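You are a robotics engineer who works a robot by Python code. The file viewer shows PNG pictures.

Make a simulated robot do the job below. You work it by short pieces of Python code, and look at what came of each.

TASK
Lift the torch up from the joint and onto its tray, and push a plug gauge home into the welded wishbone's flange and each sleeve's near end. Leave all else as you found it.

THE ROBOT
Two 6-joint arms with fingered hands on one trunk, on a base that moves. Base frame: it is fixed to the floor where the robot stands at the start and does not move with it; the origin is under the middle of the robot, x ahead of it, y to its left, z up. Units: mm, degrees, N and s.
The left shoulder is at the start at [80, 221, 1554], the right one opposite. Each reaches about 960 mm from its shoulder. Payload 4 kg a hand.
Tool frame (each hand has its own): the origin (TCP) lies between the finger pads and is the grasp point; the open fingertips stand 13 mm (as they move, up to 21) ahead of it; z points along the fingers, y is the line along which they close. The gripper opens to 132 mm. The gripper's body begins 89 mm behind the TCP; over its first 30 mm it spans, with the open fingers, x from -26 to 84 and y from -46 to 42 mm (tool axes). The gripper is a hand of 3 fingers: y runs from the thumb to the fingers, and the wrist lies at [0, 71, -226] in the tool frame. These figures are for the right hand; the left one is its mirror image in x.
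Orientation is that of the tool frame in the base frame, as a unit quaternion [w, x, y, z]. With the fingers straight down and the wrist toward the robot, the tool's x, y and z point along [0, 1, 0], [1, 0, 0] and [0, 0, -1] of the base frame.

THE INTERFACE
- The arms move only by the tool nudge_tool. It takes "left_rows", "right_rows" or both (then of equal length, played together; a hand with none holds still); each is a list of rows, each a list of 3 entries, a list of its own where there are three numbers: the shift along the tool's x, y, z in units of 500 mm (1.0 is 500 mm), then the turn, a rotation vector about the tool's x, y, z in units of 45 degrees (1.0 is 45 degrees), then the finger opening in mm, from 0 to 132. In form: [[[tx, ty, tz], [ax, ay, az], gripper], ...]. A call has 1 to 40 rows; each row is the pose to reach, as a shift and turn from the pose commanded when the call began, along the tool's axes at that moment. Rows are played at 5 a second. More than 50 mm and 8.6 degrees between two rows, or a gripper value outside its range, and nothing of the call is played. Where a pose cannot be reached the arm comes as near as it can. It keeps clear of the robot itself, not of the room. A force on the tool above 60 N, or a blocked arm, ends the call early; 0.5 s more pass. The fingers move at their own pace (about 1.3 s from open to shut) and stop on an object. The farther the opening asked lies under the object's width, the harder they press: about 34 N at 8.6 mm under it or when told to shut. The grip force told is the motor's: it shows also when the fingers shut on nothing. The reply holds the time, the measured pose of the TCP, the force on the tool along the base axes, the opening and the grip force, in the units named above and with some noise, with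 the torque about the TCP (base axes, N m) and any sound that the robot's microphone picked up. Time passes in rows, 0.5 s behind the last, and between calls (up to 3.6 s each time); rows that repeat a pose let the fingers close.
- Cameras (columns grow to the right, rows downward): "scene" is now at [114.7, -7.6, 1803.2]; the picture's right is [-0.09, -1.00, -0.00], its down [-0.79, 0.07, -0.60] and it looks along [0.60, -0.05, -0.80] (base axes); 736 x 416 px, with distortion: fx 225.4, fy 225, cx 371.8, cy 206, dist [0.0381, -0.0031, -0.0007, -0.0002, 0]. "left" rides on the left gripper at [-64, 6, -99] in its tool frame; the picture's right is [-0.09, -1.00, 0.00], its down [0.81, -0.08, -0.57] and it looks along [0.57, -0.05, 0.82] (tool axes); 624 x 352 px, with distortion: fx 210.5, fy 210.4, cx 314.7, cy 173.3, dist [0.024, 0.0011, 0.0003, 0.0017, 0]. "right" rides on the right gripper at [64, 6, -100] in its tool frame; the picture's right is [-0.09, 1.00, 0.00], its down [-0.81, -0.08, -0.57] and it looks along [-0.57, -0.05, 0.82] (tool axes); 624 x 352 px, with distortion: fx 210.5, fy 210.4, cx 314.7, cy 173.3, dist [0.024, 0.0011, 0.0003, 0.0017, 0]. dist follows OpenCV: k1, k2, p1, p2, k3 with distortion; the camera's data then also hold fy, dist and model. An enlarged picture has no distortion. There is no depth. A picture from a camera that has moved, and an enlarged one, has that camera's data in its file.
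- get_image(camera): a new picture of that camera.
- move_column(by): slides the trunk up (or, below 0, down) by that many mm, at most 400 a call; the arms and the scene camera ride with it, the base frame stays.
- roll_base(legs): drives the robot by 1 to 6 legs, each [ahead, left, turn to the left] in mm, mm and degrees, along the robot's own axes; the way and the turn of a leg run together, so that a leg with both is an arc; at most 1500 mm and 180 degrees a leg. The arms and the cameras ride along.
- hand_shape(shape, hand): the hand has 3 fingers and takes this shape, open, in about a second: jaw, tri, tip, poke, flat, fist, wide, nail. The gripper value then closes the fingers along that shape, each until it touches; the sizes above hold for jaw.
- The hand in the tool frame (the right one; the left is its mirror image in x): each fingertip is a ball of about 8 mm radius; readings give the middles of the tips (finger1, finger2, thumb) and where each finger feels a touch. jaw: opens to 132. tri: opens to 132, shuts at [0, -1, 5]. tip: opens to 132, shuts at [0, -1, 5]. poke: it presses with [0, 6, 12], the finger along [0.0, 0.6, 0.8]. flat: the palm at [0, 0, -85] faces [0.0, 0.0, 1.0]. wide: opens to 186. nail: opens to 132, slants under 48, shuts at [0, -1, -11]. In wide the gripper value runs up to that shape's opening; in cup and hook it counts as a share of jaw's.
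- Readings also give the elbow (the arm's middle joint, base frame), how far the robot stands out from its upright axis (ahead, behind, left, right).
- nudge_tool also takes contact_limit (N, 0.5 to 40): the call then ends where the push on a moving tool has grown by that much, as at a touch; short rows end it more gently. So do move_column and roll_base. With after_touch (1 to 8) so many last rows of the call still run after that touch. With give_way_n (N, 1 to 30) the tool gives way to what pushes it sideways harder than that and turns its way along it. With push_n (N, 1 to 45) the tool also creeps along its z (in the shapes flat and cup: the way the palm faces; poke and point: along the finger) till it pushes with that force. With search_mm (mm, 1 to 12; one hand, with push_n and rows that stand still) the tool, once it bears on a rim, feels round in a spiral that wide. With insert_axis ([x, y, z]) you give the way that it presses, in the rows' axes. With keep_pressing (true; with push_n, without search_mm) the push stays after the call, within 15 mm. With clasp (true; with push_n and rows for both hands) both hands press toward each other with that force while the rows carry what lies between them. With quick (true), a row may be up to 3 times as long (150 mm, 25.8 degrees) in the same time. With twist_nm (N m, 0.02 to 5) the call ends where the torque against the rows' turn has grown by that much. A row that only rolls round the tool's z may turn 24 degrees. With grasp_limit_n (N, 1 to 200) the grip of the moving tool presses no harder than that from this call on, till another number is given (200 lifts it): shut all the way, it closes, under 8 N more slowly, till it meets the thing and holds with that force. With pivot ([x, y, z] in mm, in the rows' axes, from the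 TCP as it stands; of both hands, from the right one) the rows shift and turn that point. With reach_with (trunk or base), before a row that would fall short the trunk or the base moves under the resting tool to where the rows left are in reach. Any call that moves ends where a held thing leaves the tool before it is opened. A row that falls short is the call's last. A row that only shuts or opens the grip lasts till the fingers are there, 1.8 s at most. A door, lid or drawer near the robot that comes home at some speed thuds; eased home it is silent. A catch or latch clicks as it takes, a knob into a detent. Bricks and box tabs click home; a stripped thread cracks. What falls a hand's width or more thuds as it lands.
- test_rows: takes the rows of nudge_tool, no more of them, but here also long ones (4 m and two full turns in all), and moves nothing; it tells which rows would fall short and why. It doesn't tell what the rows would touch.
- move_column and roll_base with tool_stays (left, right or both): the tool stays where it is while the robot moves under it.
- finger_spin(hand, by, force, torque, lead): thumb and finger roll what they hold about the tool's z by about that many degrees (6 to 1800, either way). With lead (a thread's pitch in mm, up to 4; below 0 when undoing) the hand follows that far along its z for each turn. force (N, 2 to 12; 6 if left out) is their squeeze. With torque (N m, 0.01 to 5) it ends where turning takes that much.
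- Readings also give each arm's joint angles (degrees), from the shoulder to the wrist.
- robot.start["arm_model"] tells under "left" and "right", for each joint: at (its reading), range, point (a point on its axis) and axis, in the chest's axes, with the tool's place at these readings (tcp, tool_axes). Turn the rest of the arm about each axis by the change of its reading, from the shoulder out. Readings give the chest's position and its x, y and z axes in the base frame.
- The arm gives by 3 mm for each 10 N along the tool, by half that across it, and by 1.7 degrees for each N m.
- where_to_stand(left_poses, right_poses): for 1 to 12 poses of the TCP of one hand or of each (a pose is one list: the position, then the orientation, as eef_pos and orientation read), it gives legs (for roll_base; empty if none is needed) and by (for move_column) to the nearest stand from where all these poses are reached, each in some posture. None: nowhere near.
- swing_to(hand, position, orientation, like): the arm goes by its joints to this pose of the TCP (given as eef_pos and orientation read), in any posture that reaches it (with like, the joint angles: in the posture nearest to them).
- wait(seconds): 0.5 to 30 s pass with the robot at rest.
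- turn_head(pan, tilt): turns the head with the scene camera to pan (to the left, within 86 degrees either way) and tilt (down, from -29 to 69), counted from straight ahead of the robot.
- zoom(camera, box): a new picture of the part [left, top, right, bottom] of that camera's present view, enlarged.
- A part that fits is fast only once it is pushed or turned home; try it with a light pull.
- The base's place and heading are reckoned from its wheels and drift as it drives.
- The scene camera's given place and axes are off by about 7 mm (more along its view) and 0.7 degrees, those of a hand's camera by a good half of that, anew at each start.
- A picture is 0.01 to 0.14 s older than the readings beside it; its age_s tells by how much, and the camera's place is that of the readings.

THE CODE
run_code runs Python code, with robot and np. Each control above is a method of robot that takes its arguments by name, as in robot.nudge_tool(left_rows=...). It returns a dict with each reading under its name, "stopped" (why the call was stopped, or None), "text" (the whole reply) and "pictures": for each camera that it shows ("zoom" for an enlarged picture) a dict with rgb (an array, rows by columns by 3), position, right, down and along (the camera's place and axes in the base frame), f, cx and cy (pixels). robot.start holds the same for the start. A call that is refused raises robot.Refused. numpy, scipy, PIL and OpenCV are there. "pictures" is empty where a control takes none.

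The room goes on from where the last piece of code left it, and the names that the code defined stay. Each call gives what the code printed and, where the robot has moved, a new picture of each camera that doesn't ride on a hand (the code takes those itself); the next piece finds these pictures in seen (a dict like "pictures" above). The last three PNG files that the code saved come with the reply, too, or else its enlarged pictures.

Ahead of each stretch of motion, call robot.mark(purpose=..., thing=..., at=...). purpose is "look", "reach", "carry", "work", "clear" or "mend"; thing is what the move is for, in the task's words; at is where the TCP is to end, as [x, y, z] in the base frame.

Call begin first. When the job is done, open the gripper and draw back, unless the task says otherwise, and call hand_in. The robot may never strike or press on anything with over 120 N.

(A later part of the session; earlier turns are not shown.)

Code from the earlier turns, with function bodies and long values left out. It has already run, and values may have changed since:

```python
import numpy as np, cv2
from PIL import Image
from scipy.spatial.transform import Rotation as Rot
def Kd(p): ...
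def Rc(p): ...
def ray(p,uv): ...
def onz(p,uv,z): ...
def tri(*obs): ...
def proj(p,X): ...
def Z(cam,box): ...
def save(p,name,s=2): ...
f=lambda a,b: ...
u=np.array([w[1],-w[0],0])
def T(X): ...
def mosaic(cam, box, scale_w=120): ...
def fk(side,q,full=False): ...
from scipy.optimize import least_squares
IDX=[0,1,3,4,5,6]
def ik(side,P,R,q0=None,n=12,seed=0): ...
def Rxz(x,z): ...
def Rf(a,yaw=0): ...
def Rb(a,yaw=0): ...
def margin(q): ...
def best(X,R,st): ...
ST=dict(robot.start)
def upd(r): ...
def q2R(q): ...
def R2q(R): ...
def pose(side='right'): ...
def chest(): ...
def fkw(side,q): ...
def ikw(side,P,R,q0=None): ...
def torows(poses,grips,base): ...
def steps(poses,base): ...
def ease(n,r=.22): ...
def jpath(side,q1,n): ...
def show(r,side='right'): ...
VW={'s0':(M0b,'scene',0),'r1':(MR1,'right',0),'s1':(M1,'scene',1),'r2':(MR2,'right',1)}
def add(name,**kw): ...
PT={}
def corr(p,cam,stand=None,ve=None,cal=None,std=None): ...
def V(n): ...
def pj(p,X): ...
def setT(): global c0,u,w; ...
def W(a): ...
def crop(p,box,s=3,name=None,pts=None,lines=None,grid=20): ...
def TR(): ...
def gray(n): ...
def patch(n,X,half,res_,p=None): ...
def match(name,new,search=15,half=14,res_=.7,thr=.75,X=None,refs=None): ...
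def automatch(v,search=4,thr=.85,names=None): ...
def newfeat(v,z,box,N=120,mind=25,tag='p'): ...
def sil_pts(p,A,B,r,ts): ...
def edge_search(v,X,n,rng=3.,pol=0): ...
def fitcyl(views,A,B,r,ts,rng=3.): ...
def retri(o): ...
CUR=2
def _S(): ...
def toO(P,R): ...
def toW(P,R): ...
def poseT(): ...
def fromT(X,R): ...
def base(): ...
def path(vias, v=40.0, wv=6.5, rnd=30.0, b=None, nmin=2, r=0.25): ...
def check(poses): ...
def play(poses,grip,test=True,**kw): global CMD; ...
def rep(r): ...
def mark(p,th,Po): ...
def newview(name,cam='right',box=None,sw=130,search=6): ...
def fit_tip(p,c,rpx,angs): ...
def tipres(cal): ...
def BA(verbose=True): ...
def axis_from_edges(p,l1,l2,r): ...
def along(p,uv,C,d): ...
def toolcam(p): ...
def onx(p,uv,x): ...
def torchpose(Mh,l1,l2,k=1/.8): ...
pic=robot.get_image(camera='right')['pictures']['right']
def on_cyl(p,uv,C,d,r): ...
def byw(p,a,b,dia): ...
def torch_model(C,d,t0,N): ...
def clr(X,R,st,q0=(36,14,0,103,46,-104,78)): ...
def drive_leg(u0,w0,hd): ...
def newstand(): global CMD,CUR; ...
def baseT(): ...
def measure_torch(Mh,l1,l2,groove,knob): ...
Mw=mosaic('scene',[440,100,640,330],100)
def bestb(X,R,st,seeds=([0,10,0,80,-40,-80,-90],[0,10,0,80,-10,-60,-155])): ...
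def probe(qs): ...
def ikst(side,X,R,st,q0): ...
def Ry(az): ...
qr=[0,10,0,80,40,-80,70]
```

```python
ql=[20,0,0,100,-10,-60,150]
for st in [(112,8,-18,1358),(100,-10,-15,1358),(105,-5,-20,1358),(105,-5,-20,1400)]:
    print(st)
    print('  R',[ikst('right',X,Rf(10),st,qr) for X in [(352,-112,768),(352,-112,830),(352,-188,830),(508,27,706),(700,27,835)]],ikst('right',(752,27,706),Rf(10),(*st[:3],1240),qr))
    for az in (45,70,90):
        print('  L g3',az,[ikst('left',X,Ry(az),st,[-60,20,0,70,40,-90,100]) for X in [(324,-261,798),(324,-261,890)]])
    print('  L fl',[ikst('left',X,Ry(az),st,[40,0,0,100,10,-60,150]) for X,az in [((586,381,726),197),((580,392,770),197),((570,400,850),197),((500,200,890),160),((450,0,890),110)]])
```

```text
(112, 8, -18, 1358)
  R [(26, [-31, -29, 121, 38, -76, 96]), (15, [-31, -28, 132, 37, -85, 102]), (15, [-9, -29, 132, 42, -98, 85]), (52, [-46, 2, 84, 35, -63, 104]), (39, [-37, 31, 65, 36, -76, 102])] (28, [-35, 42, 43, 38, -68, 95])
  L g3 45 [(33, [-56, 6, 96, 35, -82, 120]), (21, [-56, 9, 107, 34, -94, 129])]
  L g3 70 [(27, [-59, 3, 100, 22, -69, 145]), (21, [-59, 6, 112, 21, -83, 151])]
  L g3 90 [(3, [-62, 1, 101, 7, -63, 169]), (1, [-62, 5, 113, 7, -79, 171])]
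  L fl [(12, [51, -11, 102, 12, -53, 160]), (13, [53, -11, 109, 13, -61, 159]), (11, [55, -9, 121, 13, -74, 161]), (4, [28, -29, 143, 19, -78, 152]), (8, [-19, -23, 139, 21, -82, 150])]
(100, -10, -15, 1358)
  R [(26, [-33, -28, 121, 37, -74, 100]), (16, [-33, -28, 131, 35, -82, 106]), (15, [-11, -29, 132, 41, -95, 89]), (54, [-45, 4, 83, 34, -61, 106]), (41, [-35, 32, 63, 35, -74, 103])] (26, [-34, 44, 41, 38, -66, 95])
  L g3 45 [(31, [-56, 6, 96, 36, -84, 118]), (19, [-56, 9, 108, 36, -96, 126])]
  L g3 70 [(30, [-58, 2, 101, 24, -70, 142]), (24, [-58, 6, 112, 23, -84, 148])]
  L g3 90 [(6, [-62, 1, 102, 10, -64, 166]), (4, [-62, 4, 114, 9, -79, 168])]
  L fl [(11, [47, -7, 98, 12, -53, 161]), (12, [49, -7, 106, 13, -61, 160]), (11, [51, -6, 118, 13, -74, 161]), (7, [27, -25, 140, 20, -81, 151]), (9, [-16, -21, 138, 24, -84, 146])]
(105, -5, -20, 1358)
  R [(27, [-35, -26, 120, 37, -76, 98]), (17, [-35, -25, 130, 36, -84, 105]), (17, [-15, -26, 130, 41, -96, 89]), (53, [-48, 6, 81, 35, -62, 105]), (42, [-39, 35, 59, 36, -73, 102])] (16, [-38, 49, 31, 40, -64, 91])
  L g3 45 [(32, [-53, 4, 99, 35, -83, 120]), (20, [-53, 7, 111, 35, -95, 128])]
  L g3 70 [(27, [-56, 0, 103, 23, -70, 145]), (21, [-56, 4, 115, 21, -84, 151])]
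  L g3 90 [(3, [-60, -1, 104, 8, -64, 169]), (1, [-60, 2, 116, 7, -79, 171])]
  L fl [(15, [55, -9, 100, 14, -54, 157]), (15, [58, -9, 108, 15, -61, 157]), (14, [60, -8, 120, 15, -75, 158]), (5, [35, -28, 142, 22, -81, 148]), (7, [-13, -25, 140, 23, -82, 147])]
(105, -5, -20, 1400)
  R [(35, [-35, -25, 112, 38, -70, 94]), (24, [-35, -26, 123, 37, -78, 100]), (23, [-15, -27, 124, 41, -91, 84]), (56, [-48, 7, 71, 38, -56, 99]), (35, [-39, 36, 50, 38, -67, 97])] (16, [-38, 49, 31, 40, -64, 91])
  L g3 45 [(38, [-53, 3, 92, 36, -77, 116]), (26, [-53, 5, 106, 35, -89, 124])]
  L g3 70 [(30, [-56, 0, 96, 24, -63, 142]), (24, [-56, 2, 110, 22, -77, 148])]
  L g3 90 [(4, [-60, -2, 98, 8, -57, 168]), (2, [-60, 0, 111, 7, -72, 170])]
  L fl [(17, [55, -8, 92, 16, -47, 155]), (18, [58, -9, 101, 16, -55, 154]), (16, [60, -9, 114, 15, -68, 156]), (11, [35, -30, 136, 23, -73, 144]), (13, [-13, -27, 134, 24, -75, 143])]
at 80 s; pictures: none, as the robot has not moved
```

```python
vias=[fromT(np.array((812,-420,790.)),Rf(19,3)),fromT(np.array((780,-410,860.)),Rf(24,6)),fromT(np.array((572,-262,955.)),Rf(42,40))]
ps=path(vias,v=36,wv=6,rnd=30); check(ps)
mark('clear','torch',vias[-1][0])
g=[74,80]+[80]*(len(ps)-2)
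r=play(ps,g)
Mw=mosaic('scene',[440,60,640,340],100); save(Mw,'b.png',.7)
pic=robot.get_image(camera='right')['pictures']['right']; save(pic,'a.png',2)
```

```text
rows 14 steps [34.4  4.8] ik err 23.7 min margin 0 [  51.5    2.7  113.4   59.  -115.    56.2] last [  49.2   -9.1  127.7   63.  -115.    50.4]
right hand would fall short: row 10, 11, 12, 13, 14 (row 10: joint 5 at its end (1 is at the shoulder); short by 17.0 mm and 3.0 degrees; the last pose is in reach with the trunk moved by 100.0 mm; with reach_with the robot looks for a place from which the rows are in reach)
right fingertips at the last pose, as now bent (base frame): [[1033.0, -386.0, 967.0], [1016.0, -385.0, 951.0], [1029.0, -307.0, 962.0]]
Traceback (most recent call last):
  File "code65", line 6, in <module>
    r=play(ps,g)
  File "code27", line 34, in play
    if 'every row is in reach' not in t: print(t); raise RuntimeError('not in reach')
                                                   ^^^^^^^^^^^^^^^^^^^^^^^^^^^^^^^^^^
RuntimeError: not in reach
at 80 s; pictures: scene
```

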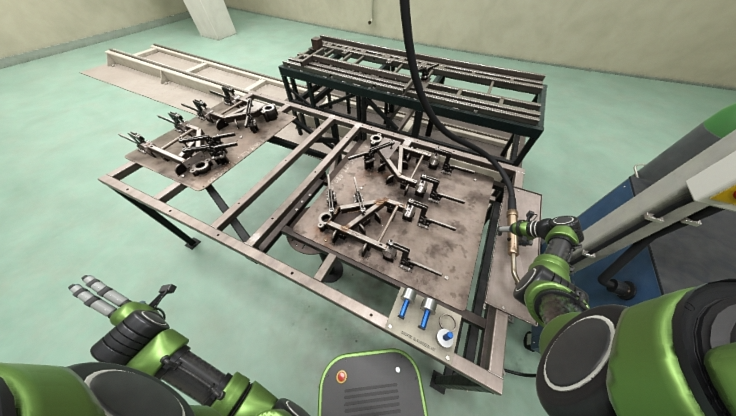

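```python
vias=[fromT(np.array((812,-420,790.)),Rf(19,3)),fromT(np.array((780,-410,855.)),Rf(24,3)),fromT(np.array((590,-250,925.)),Rf(35,8))]
ps=path(vias,v=36,wv=6,rnd=30); check(ps)
mark('clear','torch',vias[-1][0])
g=[74,80]+[80]*(len(ps)-2)
r=play(ps,g)
Mw=mosaic('scene',[440,60,640,340],100); save(Mw,'b.png',.7)
pic=robot.get_image(camera='right')['pictures']['right']; save(pic,'a.png',2)
```

```text
rows 13 steps [35.3  2.3] ik err 0.0 min margin 16 [ 38.  -13.  130.7  47.2 -93.5  76. ] last [ 38.  -13.  130.7  47.2 -93.5  76. ]
t 83.9 stop None | T [ 595.4 -248.1  933.5] F [-0.  -0.7 -0.5] M [-0.02, -0.01, -0.02] w 80.2 gf 0.1 q [ 38.5 -11.3 131.1  48.2 -95.   79. ]
at 84 s; pictures: scene, b.png, a.png
```

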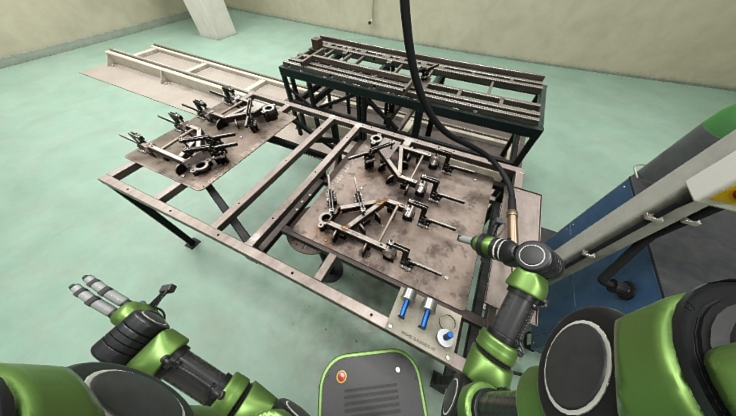

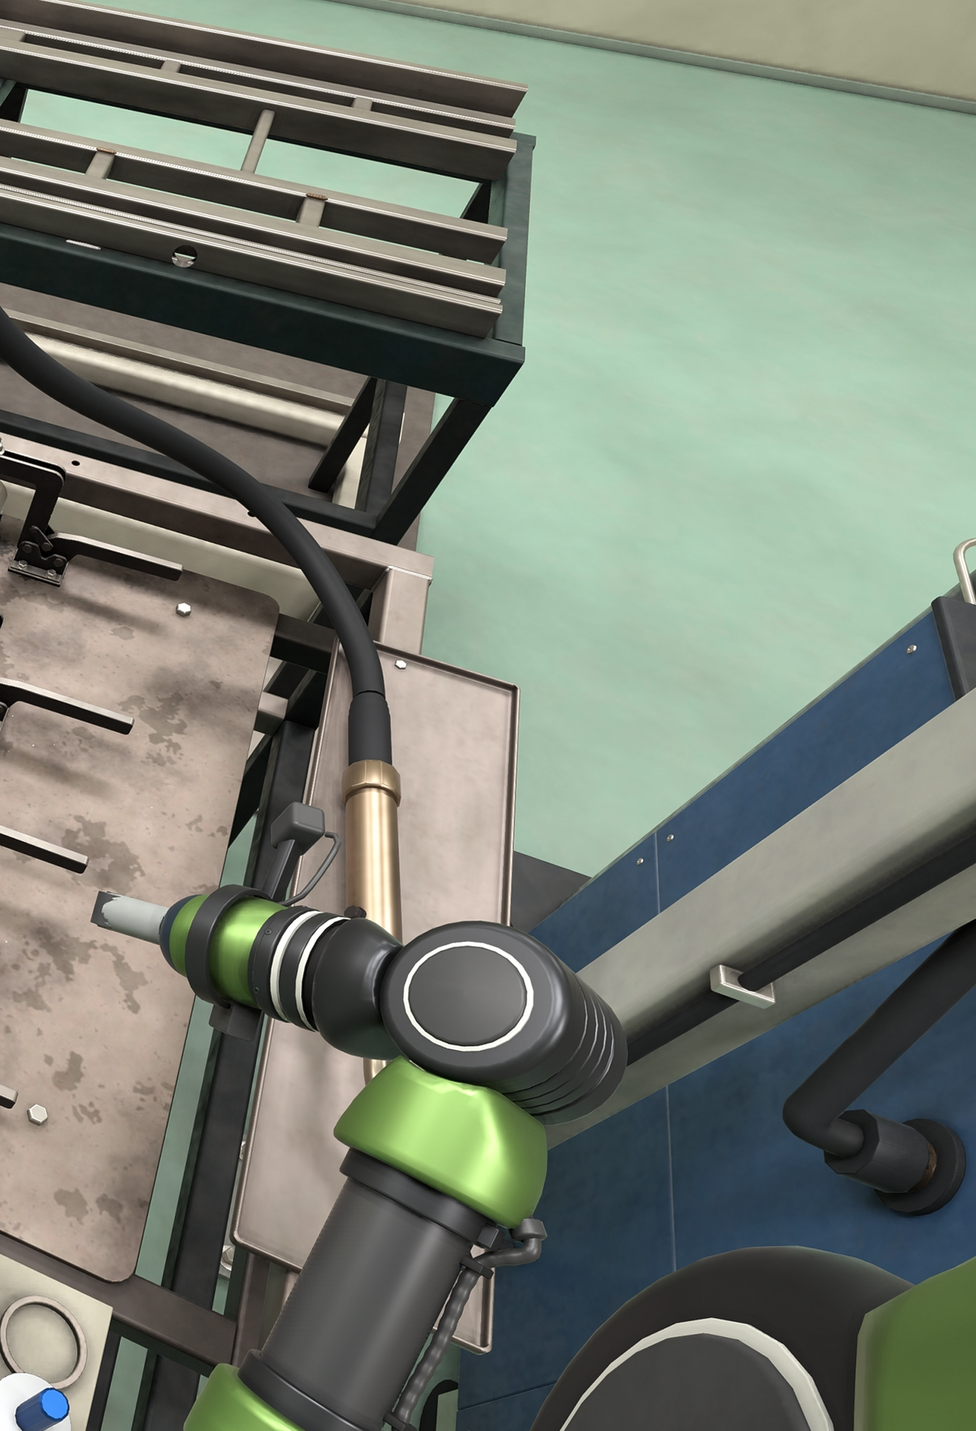

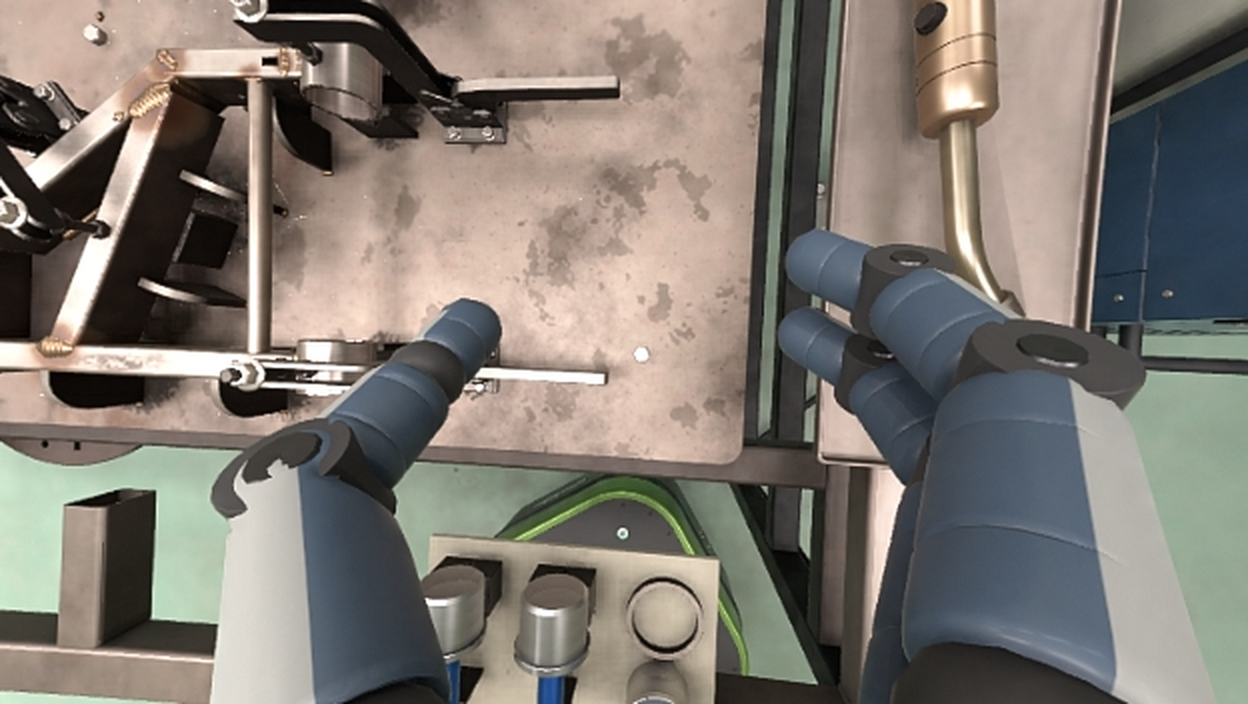

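```python
r=robot.get_image(camera='right'); print([k_ for k_ in r.keys()])
M=newview('r6'); BA()
leg=drive_leg(103,-3,-17); print(leg)
mark('reach','plug gauge',fromT(np.array((425,-490,930.)),np.eye(3))[0])
r=upd(robot.roll_base(legs=[leg])); newstand(); rep(r); print(baseT())
```

```text
['stopped', 'text', 'taken', 'pictures']
r6 matched 33
cal {'right': array([ 0.03, -0.46,  0.17, -2.1 ,  0.81,  3.11]), 'scene': array([  0.11,   0.57,   0.1 , -11.78,  -4.58,   5.74])} sd [0.05 0.04 0.09 0.42 0.39 0.81 0.05 0.07 0.08 1.06 0.99 1.99] 
stand {0: array([-15.15,  -1.21,  -0.5 ]), 2: array([ 5.28,  4.98, -0.09]), 3: array([-1.16, -1.17, -0.09])} tips [-0.48  0.05  0.2  -0.45 -0.26  0.18]
s0 n=111 rms 0.44; r1 n=25 rms 0.71; s1 n=140 rms 0.25; r2 n=96 rms 0.22; s2 n=69 rms 0.19; r3 n=43 rms 0.32; r4 n=36 rms 0.23; s3 n=75 rms 0.19; s4 n=107 rms 0.17; r5 n=32 rms 0.27; r6 n=33 rms 0.31 bad 0
{'s4': array([0.01, 0.02, 0.03, 0.06, 0.04, 0.29]), 'r5': array([ 0.07, -0.02,  0.01,  0.2 ,  0.19, -0.33]), 'r6': array([ 0.  ,  0.02, -0.06, -0.17, -0.07,  0.28])}
[108.78313267662226, 148.1415877831989, -48.04320166107648]
t 86.6 stop None | T [ 424.8 -487.2  933.9] F [ 0.4  0.6 -0.2] M [0.01, 0.01, 0.04] w 80.2 gf 0.0 q [ 38.6 -11.3 131.1  48.2 -95.   79. ]
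(np.float64(103.1), np.float64(-1.3), np.float64(-15.5), 1358.9)
at 87 s; pictures: scene, 746_zoom.png, 747_zoom.png, 748_zoom.png
```

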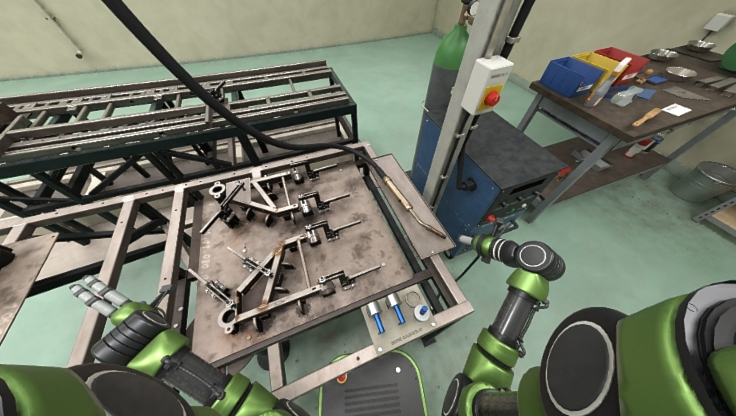

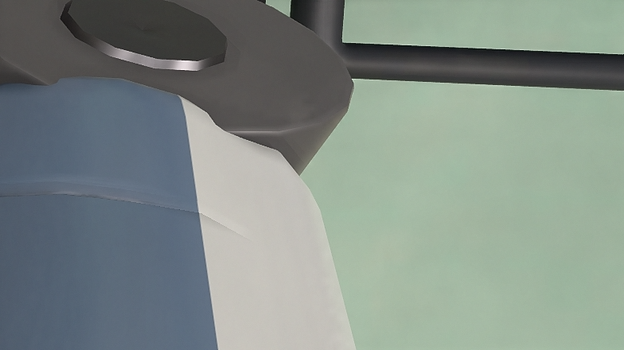

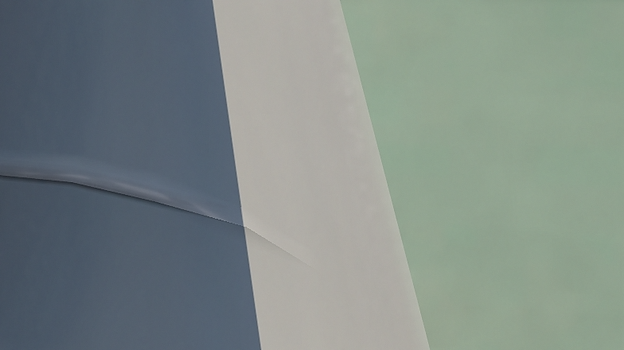

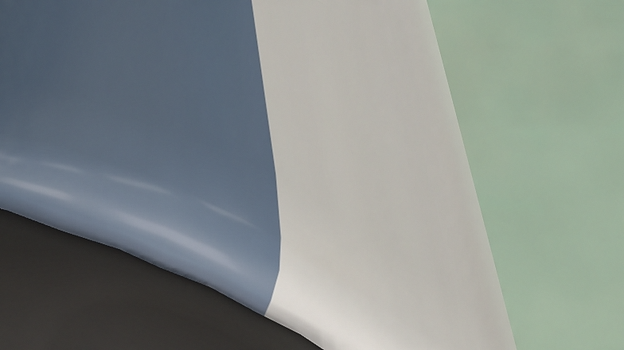

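```python
M5=mosaic('scene',[180,140,480,370],100); VW['s5']=(M5,'scene',CUR)
MR7=mosaic('right',[0,0,624,352],130); VW['r7']=(MR7,'right',CUR)
ML1=mosaic('left',[0,0,624,352],200)
big=[n for n in PT if not n.startswith('p')]
print(automatch('s5',20,.92,big),automatch('r7',20,.92,big)); BA(False); print(automatch('s5',4,.9),automatch('r7',4,.9)); BA(); setT(); print(baseT(),poseT()[0])
save(M5,'a.png',.8); save(MR7,'b.png',.5); save(ML1,'c.png',.7)
```

```text
16 0
109 36
cal {'right': array([ 0.02, -0.46,  0.16, -2.01,  0.77,  3.48]), 'scene': array([  0.1 ,   0.57,   0.08, -11.73,  -4.58,   7.13])} sd [0.04 0.04 0.09 0.41 0.38 0.78 0.05 0.07 0.08 1.   0.92 1.72] 
stand {0: array([-14.78,  -1.49,  -0.5 ]), 2: array([ 4.39,  4.5 , -0.09]), 3: array([-1.32, -1.38, -0.09]), 4: array([ 2.65, -1.34, -0.51])} tips [-0.72  0.03  0.24 -0.5  -0.22  0.19]
s0 n=111 rms 0.44; r1 n=25 rms 0.72; s1 n=140 rms 0.23; r2 n=96 rms 0.23; s2 n=69 rms 0.21; r3 n=43 rms 0.32; r4 n=36 rms 0.29; s3 n=75 rms 0.22; s4 n=107 rms 0.15; r5 n=32 rms 0.26; r6 n=33 rms 0.35; s5 n=125 rms 0.26; r7 n=36 rms 0.27 bad 0
{'r6': array([ 0.01,  0.02, -0.06, -0.21, -0.17,  0.25]), 's5': array([ 0.01, -0.03, -0.04, -0.15, -0.29,  0.36]), 'r7': array([-0.03,  0.01, -0.01,  0.31,  0.35, -0.07])}
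table heading -42.517173613149374
(np.float64(105.8), np.float64(1.3), np.float64(-15.9), 1358.9) [ 423.8 -487.1  933.9]
at 87 s; pictures: a.png, b.png, c.png
```

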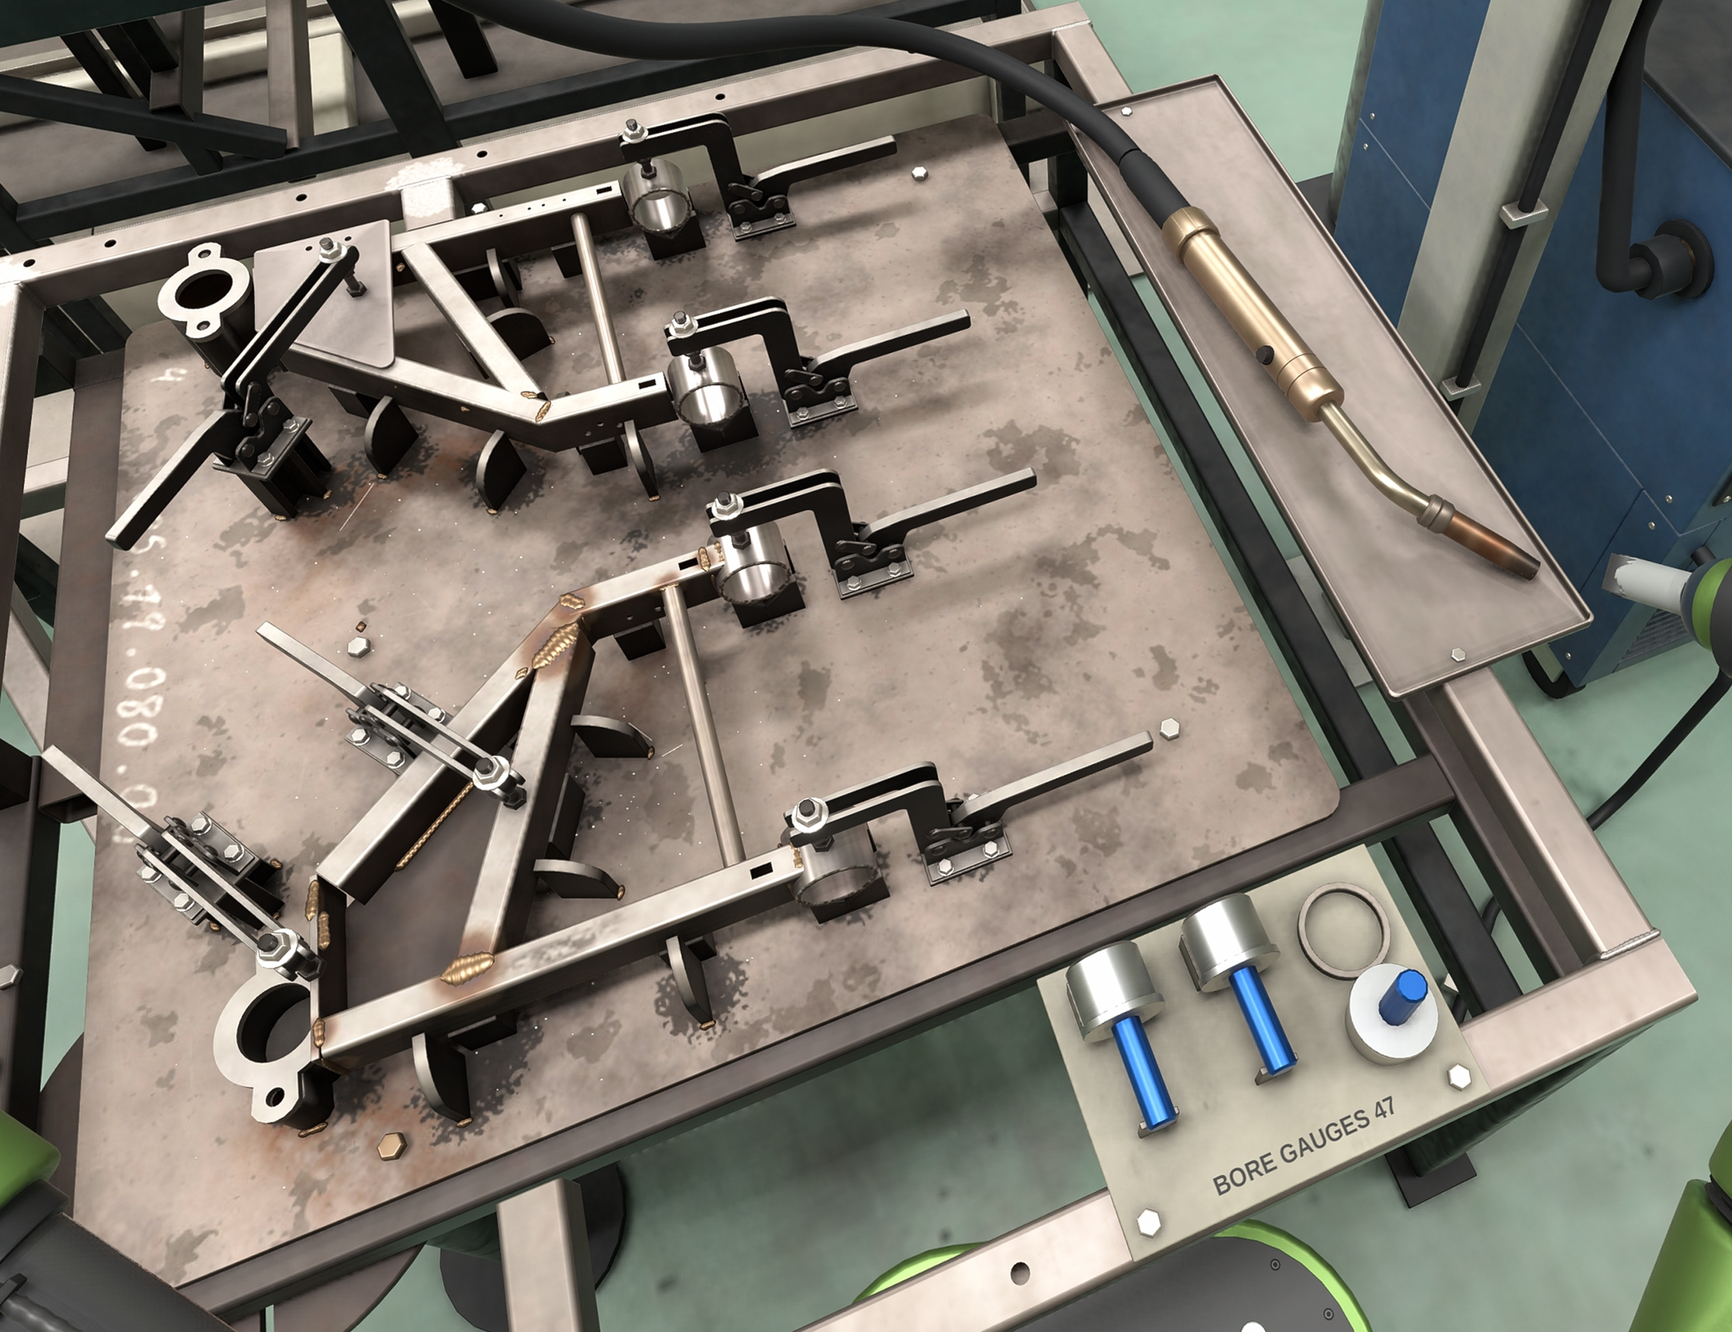

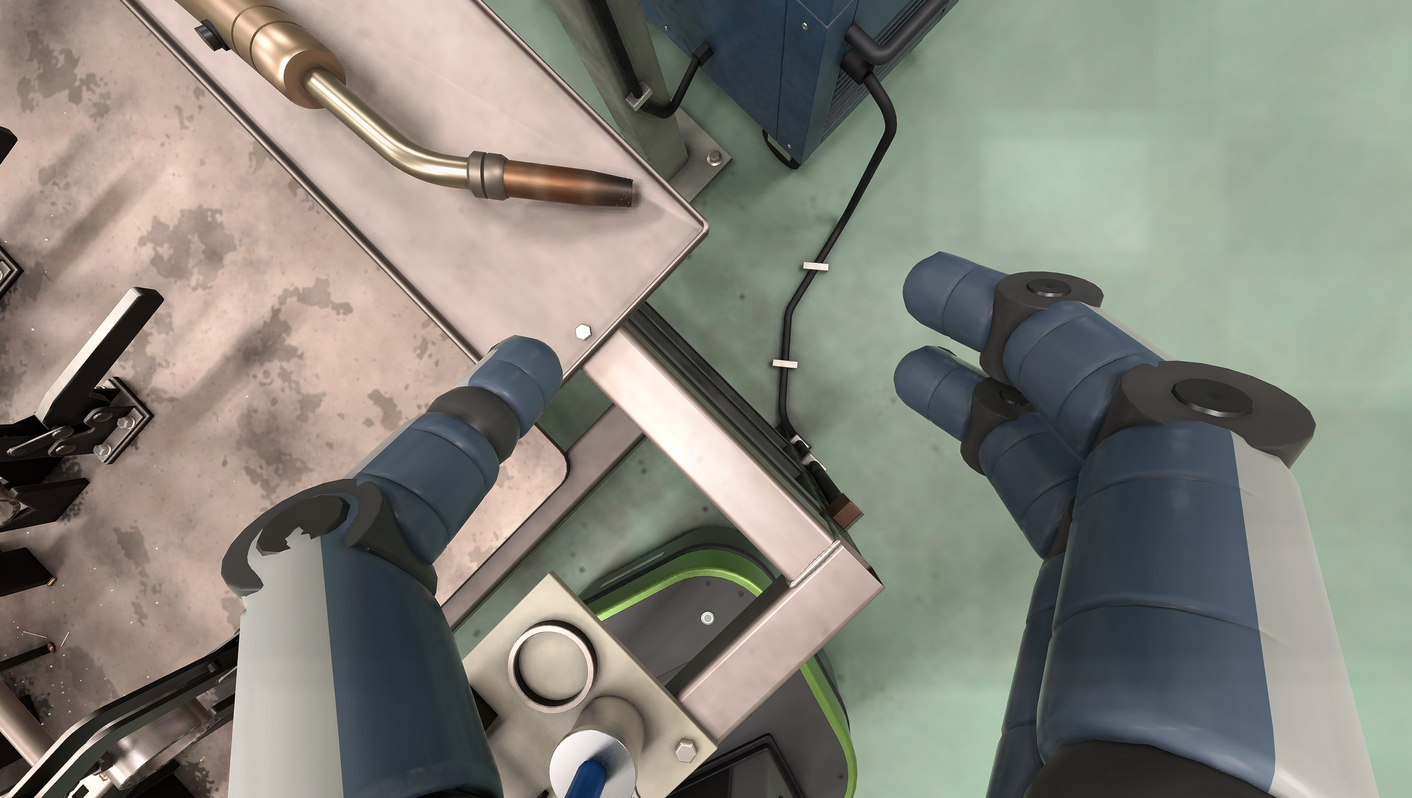

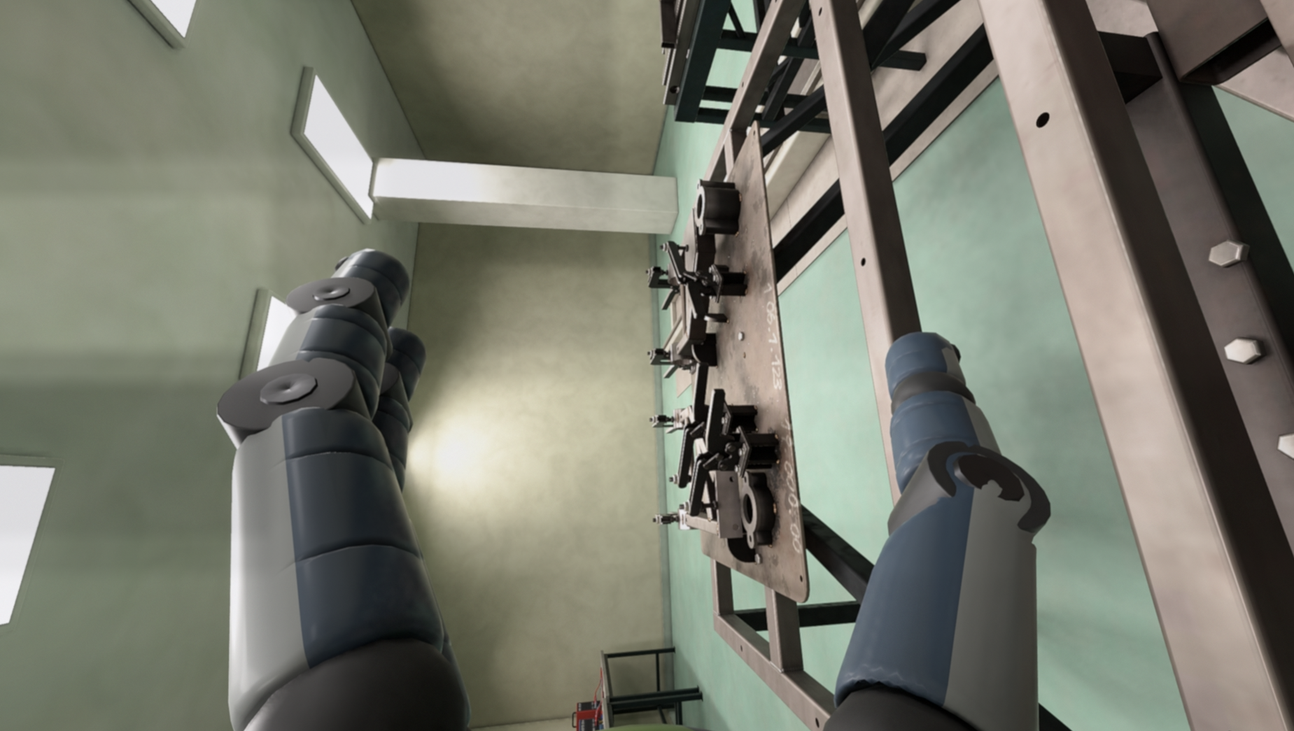

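```python
def fitcirc(views,Cc,nrm,r,rng=2.5,angs=np.arange(0,360,6),fixr=False,fixn=True,pol=0,thr=10,iters=3,ret=False):
    nrm=np.array(nrm,float); Cc=np.array(Cc,float)
    for it in range(iters):
        e1=np.cross(nrm,[0,0,1.]) if abs(nrm[2])<.7 else np.cross(nrm,u); e1/=np.linalg.norm(e1); e2=np.cross(nrm,e1); obs=[]
        for v in views:
            aa=angs[v] if isinstance(angs,dict) else angs
            for a in np.radians(aa):
                n=np.cos(a)*e1+np.sin(a)*e2; e=edge_search(v,Cc+r*n,n,rng,pol)
                if e and e[1]>thr: obs.append((*ray(V(v),e[0]),v,e[0]))
        O=np.array([o[0] for o in obs]);Dv=np.array([o[1] for o in obs])
        def f_(x):
            c=Cc+x[:3]; n=nrm+(0 if fixn else x[4]*e1+x[5]*e2); n=n/np.linalg.norm(n); P=O+Dv*(((c-O)@n)/(Dv@n))[:,None]; rr=np.linalg.norm(P-c,axis=1); rd=(P-c)/rr[:,None]
            tg=np.cross(n,rd); m=np.cross(Dv,tg); m/=np.linalg.norm(m,axis=1)[:,None]
            return (rr-(r if fixr else r+x[3]))*np.abs((m*rd).sum(1))
        s_=least_squares(f_,np.zeros(6),loss='cauchy',f_scale=.2); x=s_.x; Cc=Cc+x[:3]
        if not fixr: r+=x[3]
        if not fixn: nrm=nrm+x[4]*e1+x[5]*e2; nrm/=np.linalg.norm(nrm)
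        rng=max(1,rng*.6)
    print('circle',np.round(T(Cc),2).tolist(),'r %.2f'%r,'n',np.round(TR().T@nrm,3).tolist(),'med %.2f'%np.median(np.abs(s_.fun)),'inl',int((np.abs(s_.fun)<.3).sum()),'/',len(obs))
    return Cc,r,nrm
def circ_pts(Cc,nrm,r,n=60):
    nrm=np.array(nrm,float); e1=np.cross(nrm,[0,0,1.]) if abs(nrm[2])<.7 else np.cross(nrm,u); e1/=np.linalg.norm(e1); e2=np.cross(nrm,e1); a=np.linspace(0,2*np.pi,n)
    return Cc+r*(np.outer(np.cos(a),e1)+np.outer(np.sin(a),e2))
def overlay(v,circs,half=60,size=500,Xc=None):
    p=V(v); Xc=circs[0][0] if Xc is None else Xc; c=pj(p,Xc)[0]; hp=half*p['f']/((Xc-p['position'])@p['along'])
    pts=np.vstack([pj(p,circ_pts(*cc,n=40)) for cc in circs])
    return crop(VW[v][0],(c[0]-hp,c[1]-hp,c[0]+hp,c[1]+hp),size/2/hp,pts=pts,grid=0).resize((size,size))
def sheet(ims,name,cols=3):
    s_=ims[0].width; im=Image.new('RGB',(s_*cols,s_*((len(ims)+cols-1)//cols)))
    for i,a in enumerate(ims): im.paste(a,((i%cols)*s_,(i//cols)*s_))
    im.save(name)
ez=np.array([0,0,1.])
FL,rF,_=fitcirc(['s1','s2','s3','s5','s0','s4'],W((586.3,381.3,686.3)),ez,24,pol=1)
G3,r3c,_=fitcirc(['s1','r2','s5','r7','r1','s0'],W((323.9,-261,762.7)),ez,27)
G3t,r3t,_=fitcirc(['s1','r2','s5','r1','s0'],W((323.5,-260.7,820.4)),ez,8.5,rng=1.5)
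sheet([overlay(v,[(FL,ez,rF)]) for v in ['s2','s5','s1']]+[overlay(v,[(G3,ez,r3c),(G3t,ez,r3t)]) for v in ['s5','r2','r7']],'a.png')
for n in ['clampA','clamp1','clamp2','ear','rackR']: print(n,T(PT[n]))
```

```text
circle [588.03, 379.52, 686.55] r 23.35 n [0.0, 0.0, 1.0] med 0.03 inl 318 / 323
circle [324.08, -261.22, 765.01] r 25.66 n [0.0, 0.0, 1.0] med 0.08 inl 285 / 316
circle [324.07, -261.25, 820.74] r 8.82 n [0.0, 0.0, 1.0] med 0.12 inl 252 / 288
clampA [595.  338.8 785.5]
clamp1 [555.1  25.8 793.2]
clamp2 [799.   25.7 792.6]
ear [542.4 380.8 686.8]
rackR [ 281.6 -289.6  729.8]
at 87 s; pictures: a.png
```

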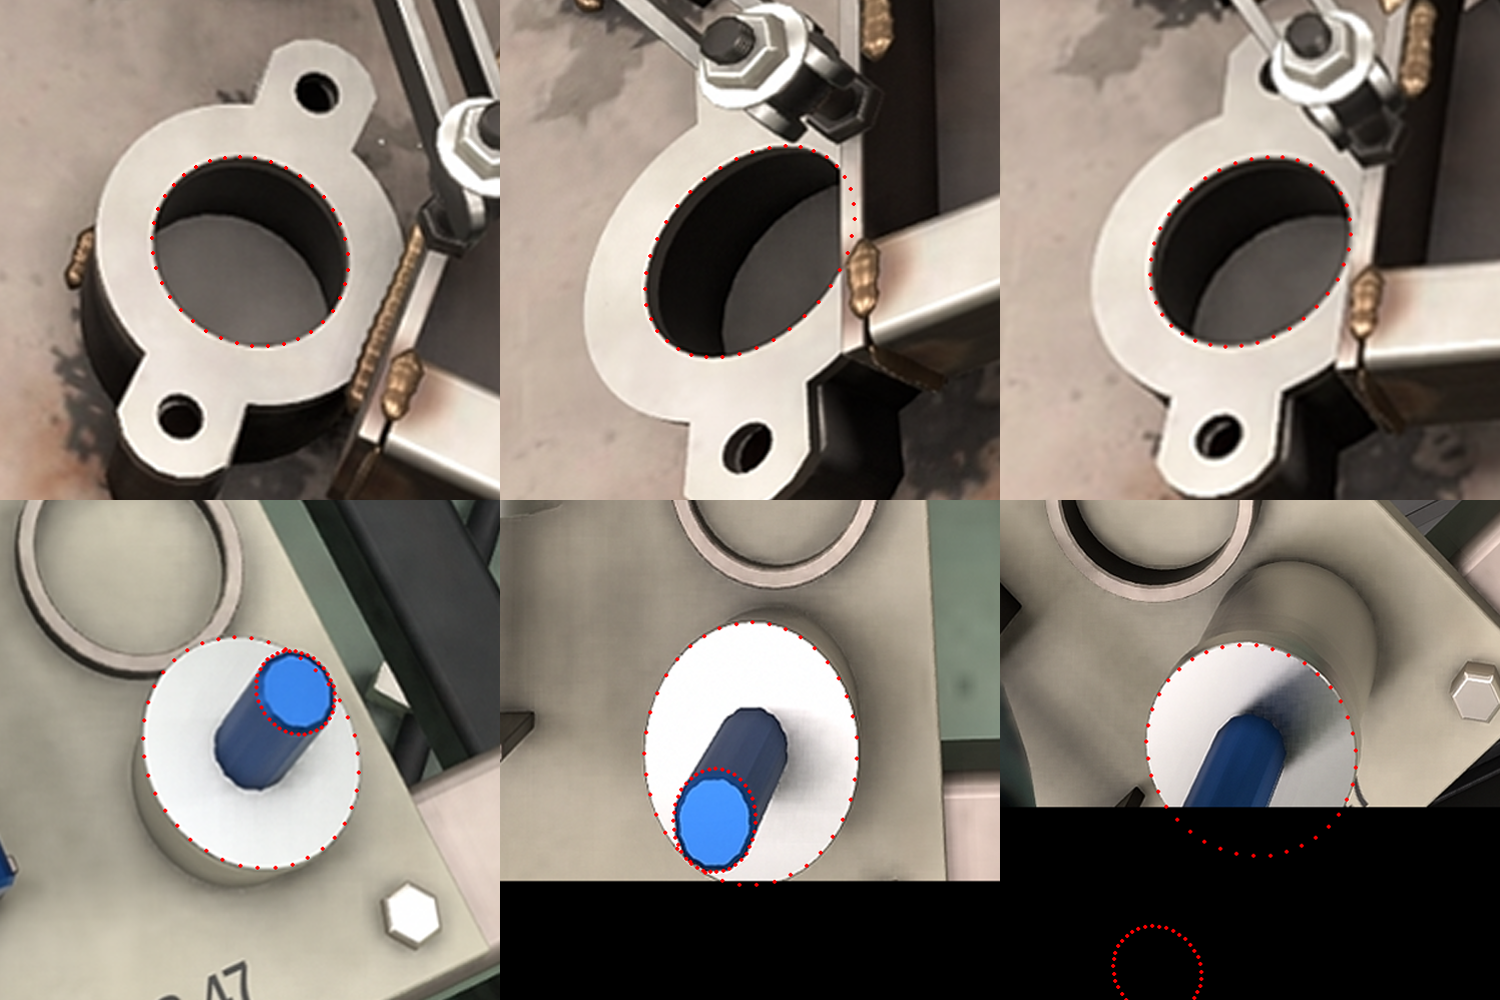

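```python
GA={}
for nm,w0 in [('g1',-113),('g2',-188)]:
    A,B,rad,e,n=fitcyl(['s1','r2','s5','r1','s0','r6'],W((324,w0,765)),W((370,w0,765)),8.8,np.linspace(.25,.9,14),2.5); print(nm,'handle',np.round(T(A),2).tolist(),np.round(T(B),2).tolist(),rad,e,n)
    A2,B2,rad,e,n=fitcyl(['s1','r2','s5','r1','s0','r6'],W((384,w0,765)),W((410,w0,765)),23,np.linspace(0,1,14),2.5); print(nm,'head',np.round(T(A2),2).tolist(),np.round(T(B2),2).tolist(),rad,e,n)
    cc,rr,_=fitcirc(['s1','s5','r1','s0','s4'],W((375.5,T(B)[1],T(B)[2])),u,25.66,rng=1.5,fixr=True); GA[nm]=(A,B2,cc)
A,B,rad,e,n=fitcyl(['r1','r7','s5','s0'],W((324.1,-261.2,730)),W((324.1,-261.2,745)),23,np.linspace(0,1,12),2); print('g3 head',T(A),rad,e,n)
SL={}
for nm,X in [('s1',(534,26,703)),('s2',(778,26,703))]:
    ci,ri,_=fitcirc(['s1','s5','r1','s0','s4'] if nm=='s1' else ['s1','s5','r1','s0','s4','r5','r6'],W(X),u,25.5,rng=2.5); SL[nm]=(ci,ri)
sheet([overlay(v,[(SL['s1'][0],u,SL['s1'][1])],half=45) for v in ['s5','r1','s0']]+[overlay(v,[(SL['s2'][0],u,SL['s2'][1])],half=45) for v in ['s5','r1','r6']],'a.png')
sheet([overlay(v,[(GA[g][2],u,25.66),(GA[g][2]-56*u,u,9),(GA[g][2]+37.5*u,u,23)],half=70) for g in ['g1','g2'] for v in ['s5','r1','r2']],'b.png')
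```

```text
g1 handle [324.0, -112.39, 764.36] [370.0, -112.41, 764.38] 8.844407754345033 0.057476070541866875 150
g1 head [384.0, -112.49, 763.91] [410.0, -112.41, 763.98] 22.907120348437747 0.07713420684397576 153
circle [375.67, -112.41, 764.12] r 25.66 n [1.0, 0.0, 0.0] med 0.03 inl 216 / 224
g2 handle [324.0, -187.39, 764.58] [370.0, -187.41, 764.55] 8.8640913358463 0.07228639544058169 153
g2 head [384.0, -187.46, 764.75] [410.0, -187.49, 764.62] 22.90912094947614 0.17568986518384122 168
circle [375.7, -187.38, 764.24] r 25.66 n [1.0, 0.0, 0.0] med 0.03 inl 218 / 234
g3 head [ 323.7 -261.3  730. ] 23.18034402391701 0.17559542629930291 80
circle [533.82, 25.64, 704.13] r 25.91 n [1.0, 0.0, 0.0] med 0.04 inl 245 / 262
circle [776.61, 25.48, 705.62] r 25.56 n [1.0, 0.0, 0.0] med 0.06 inl 356 / 389
at 87 s; pictures: a.png, b.png
```

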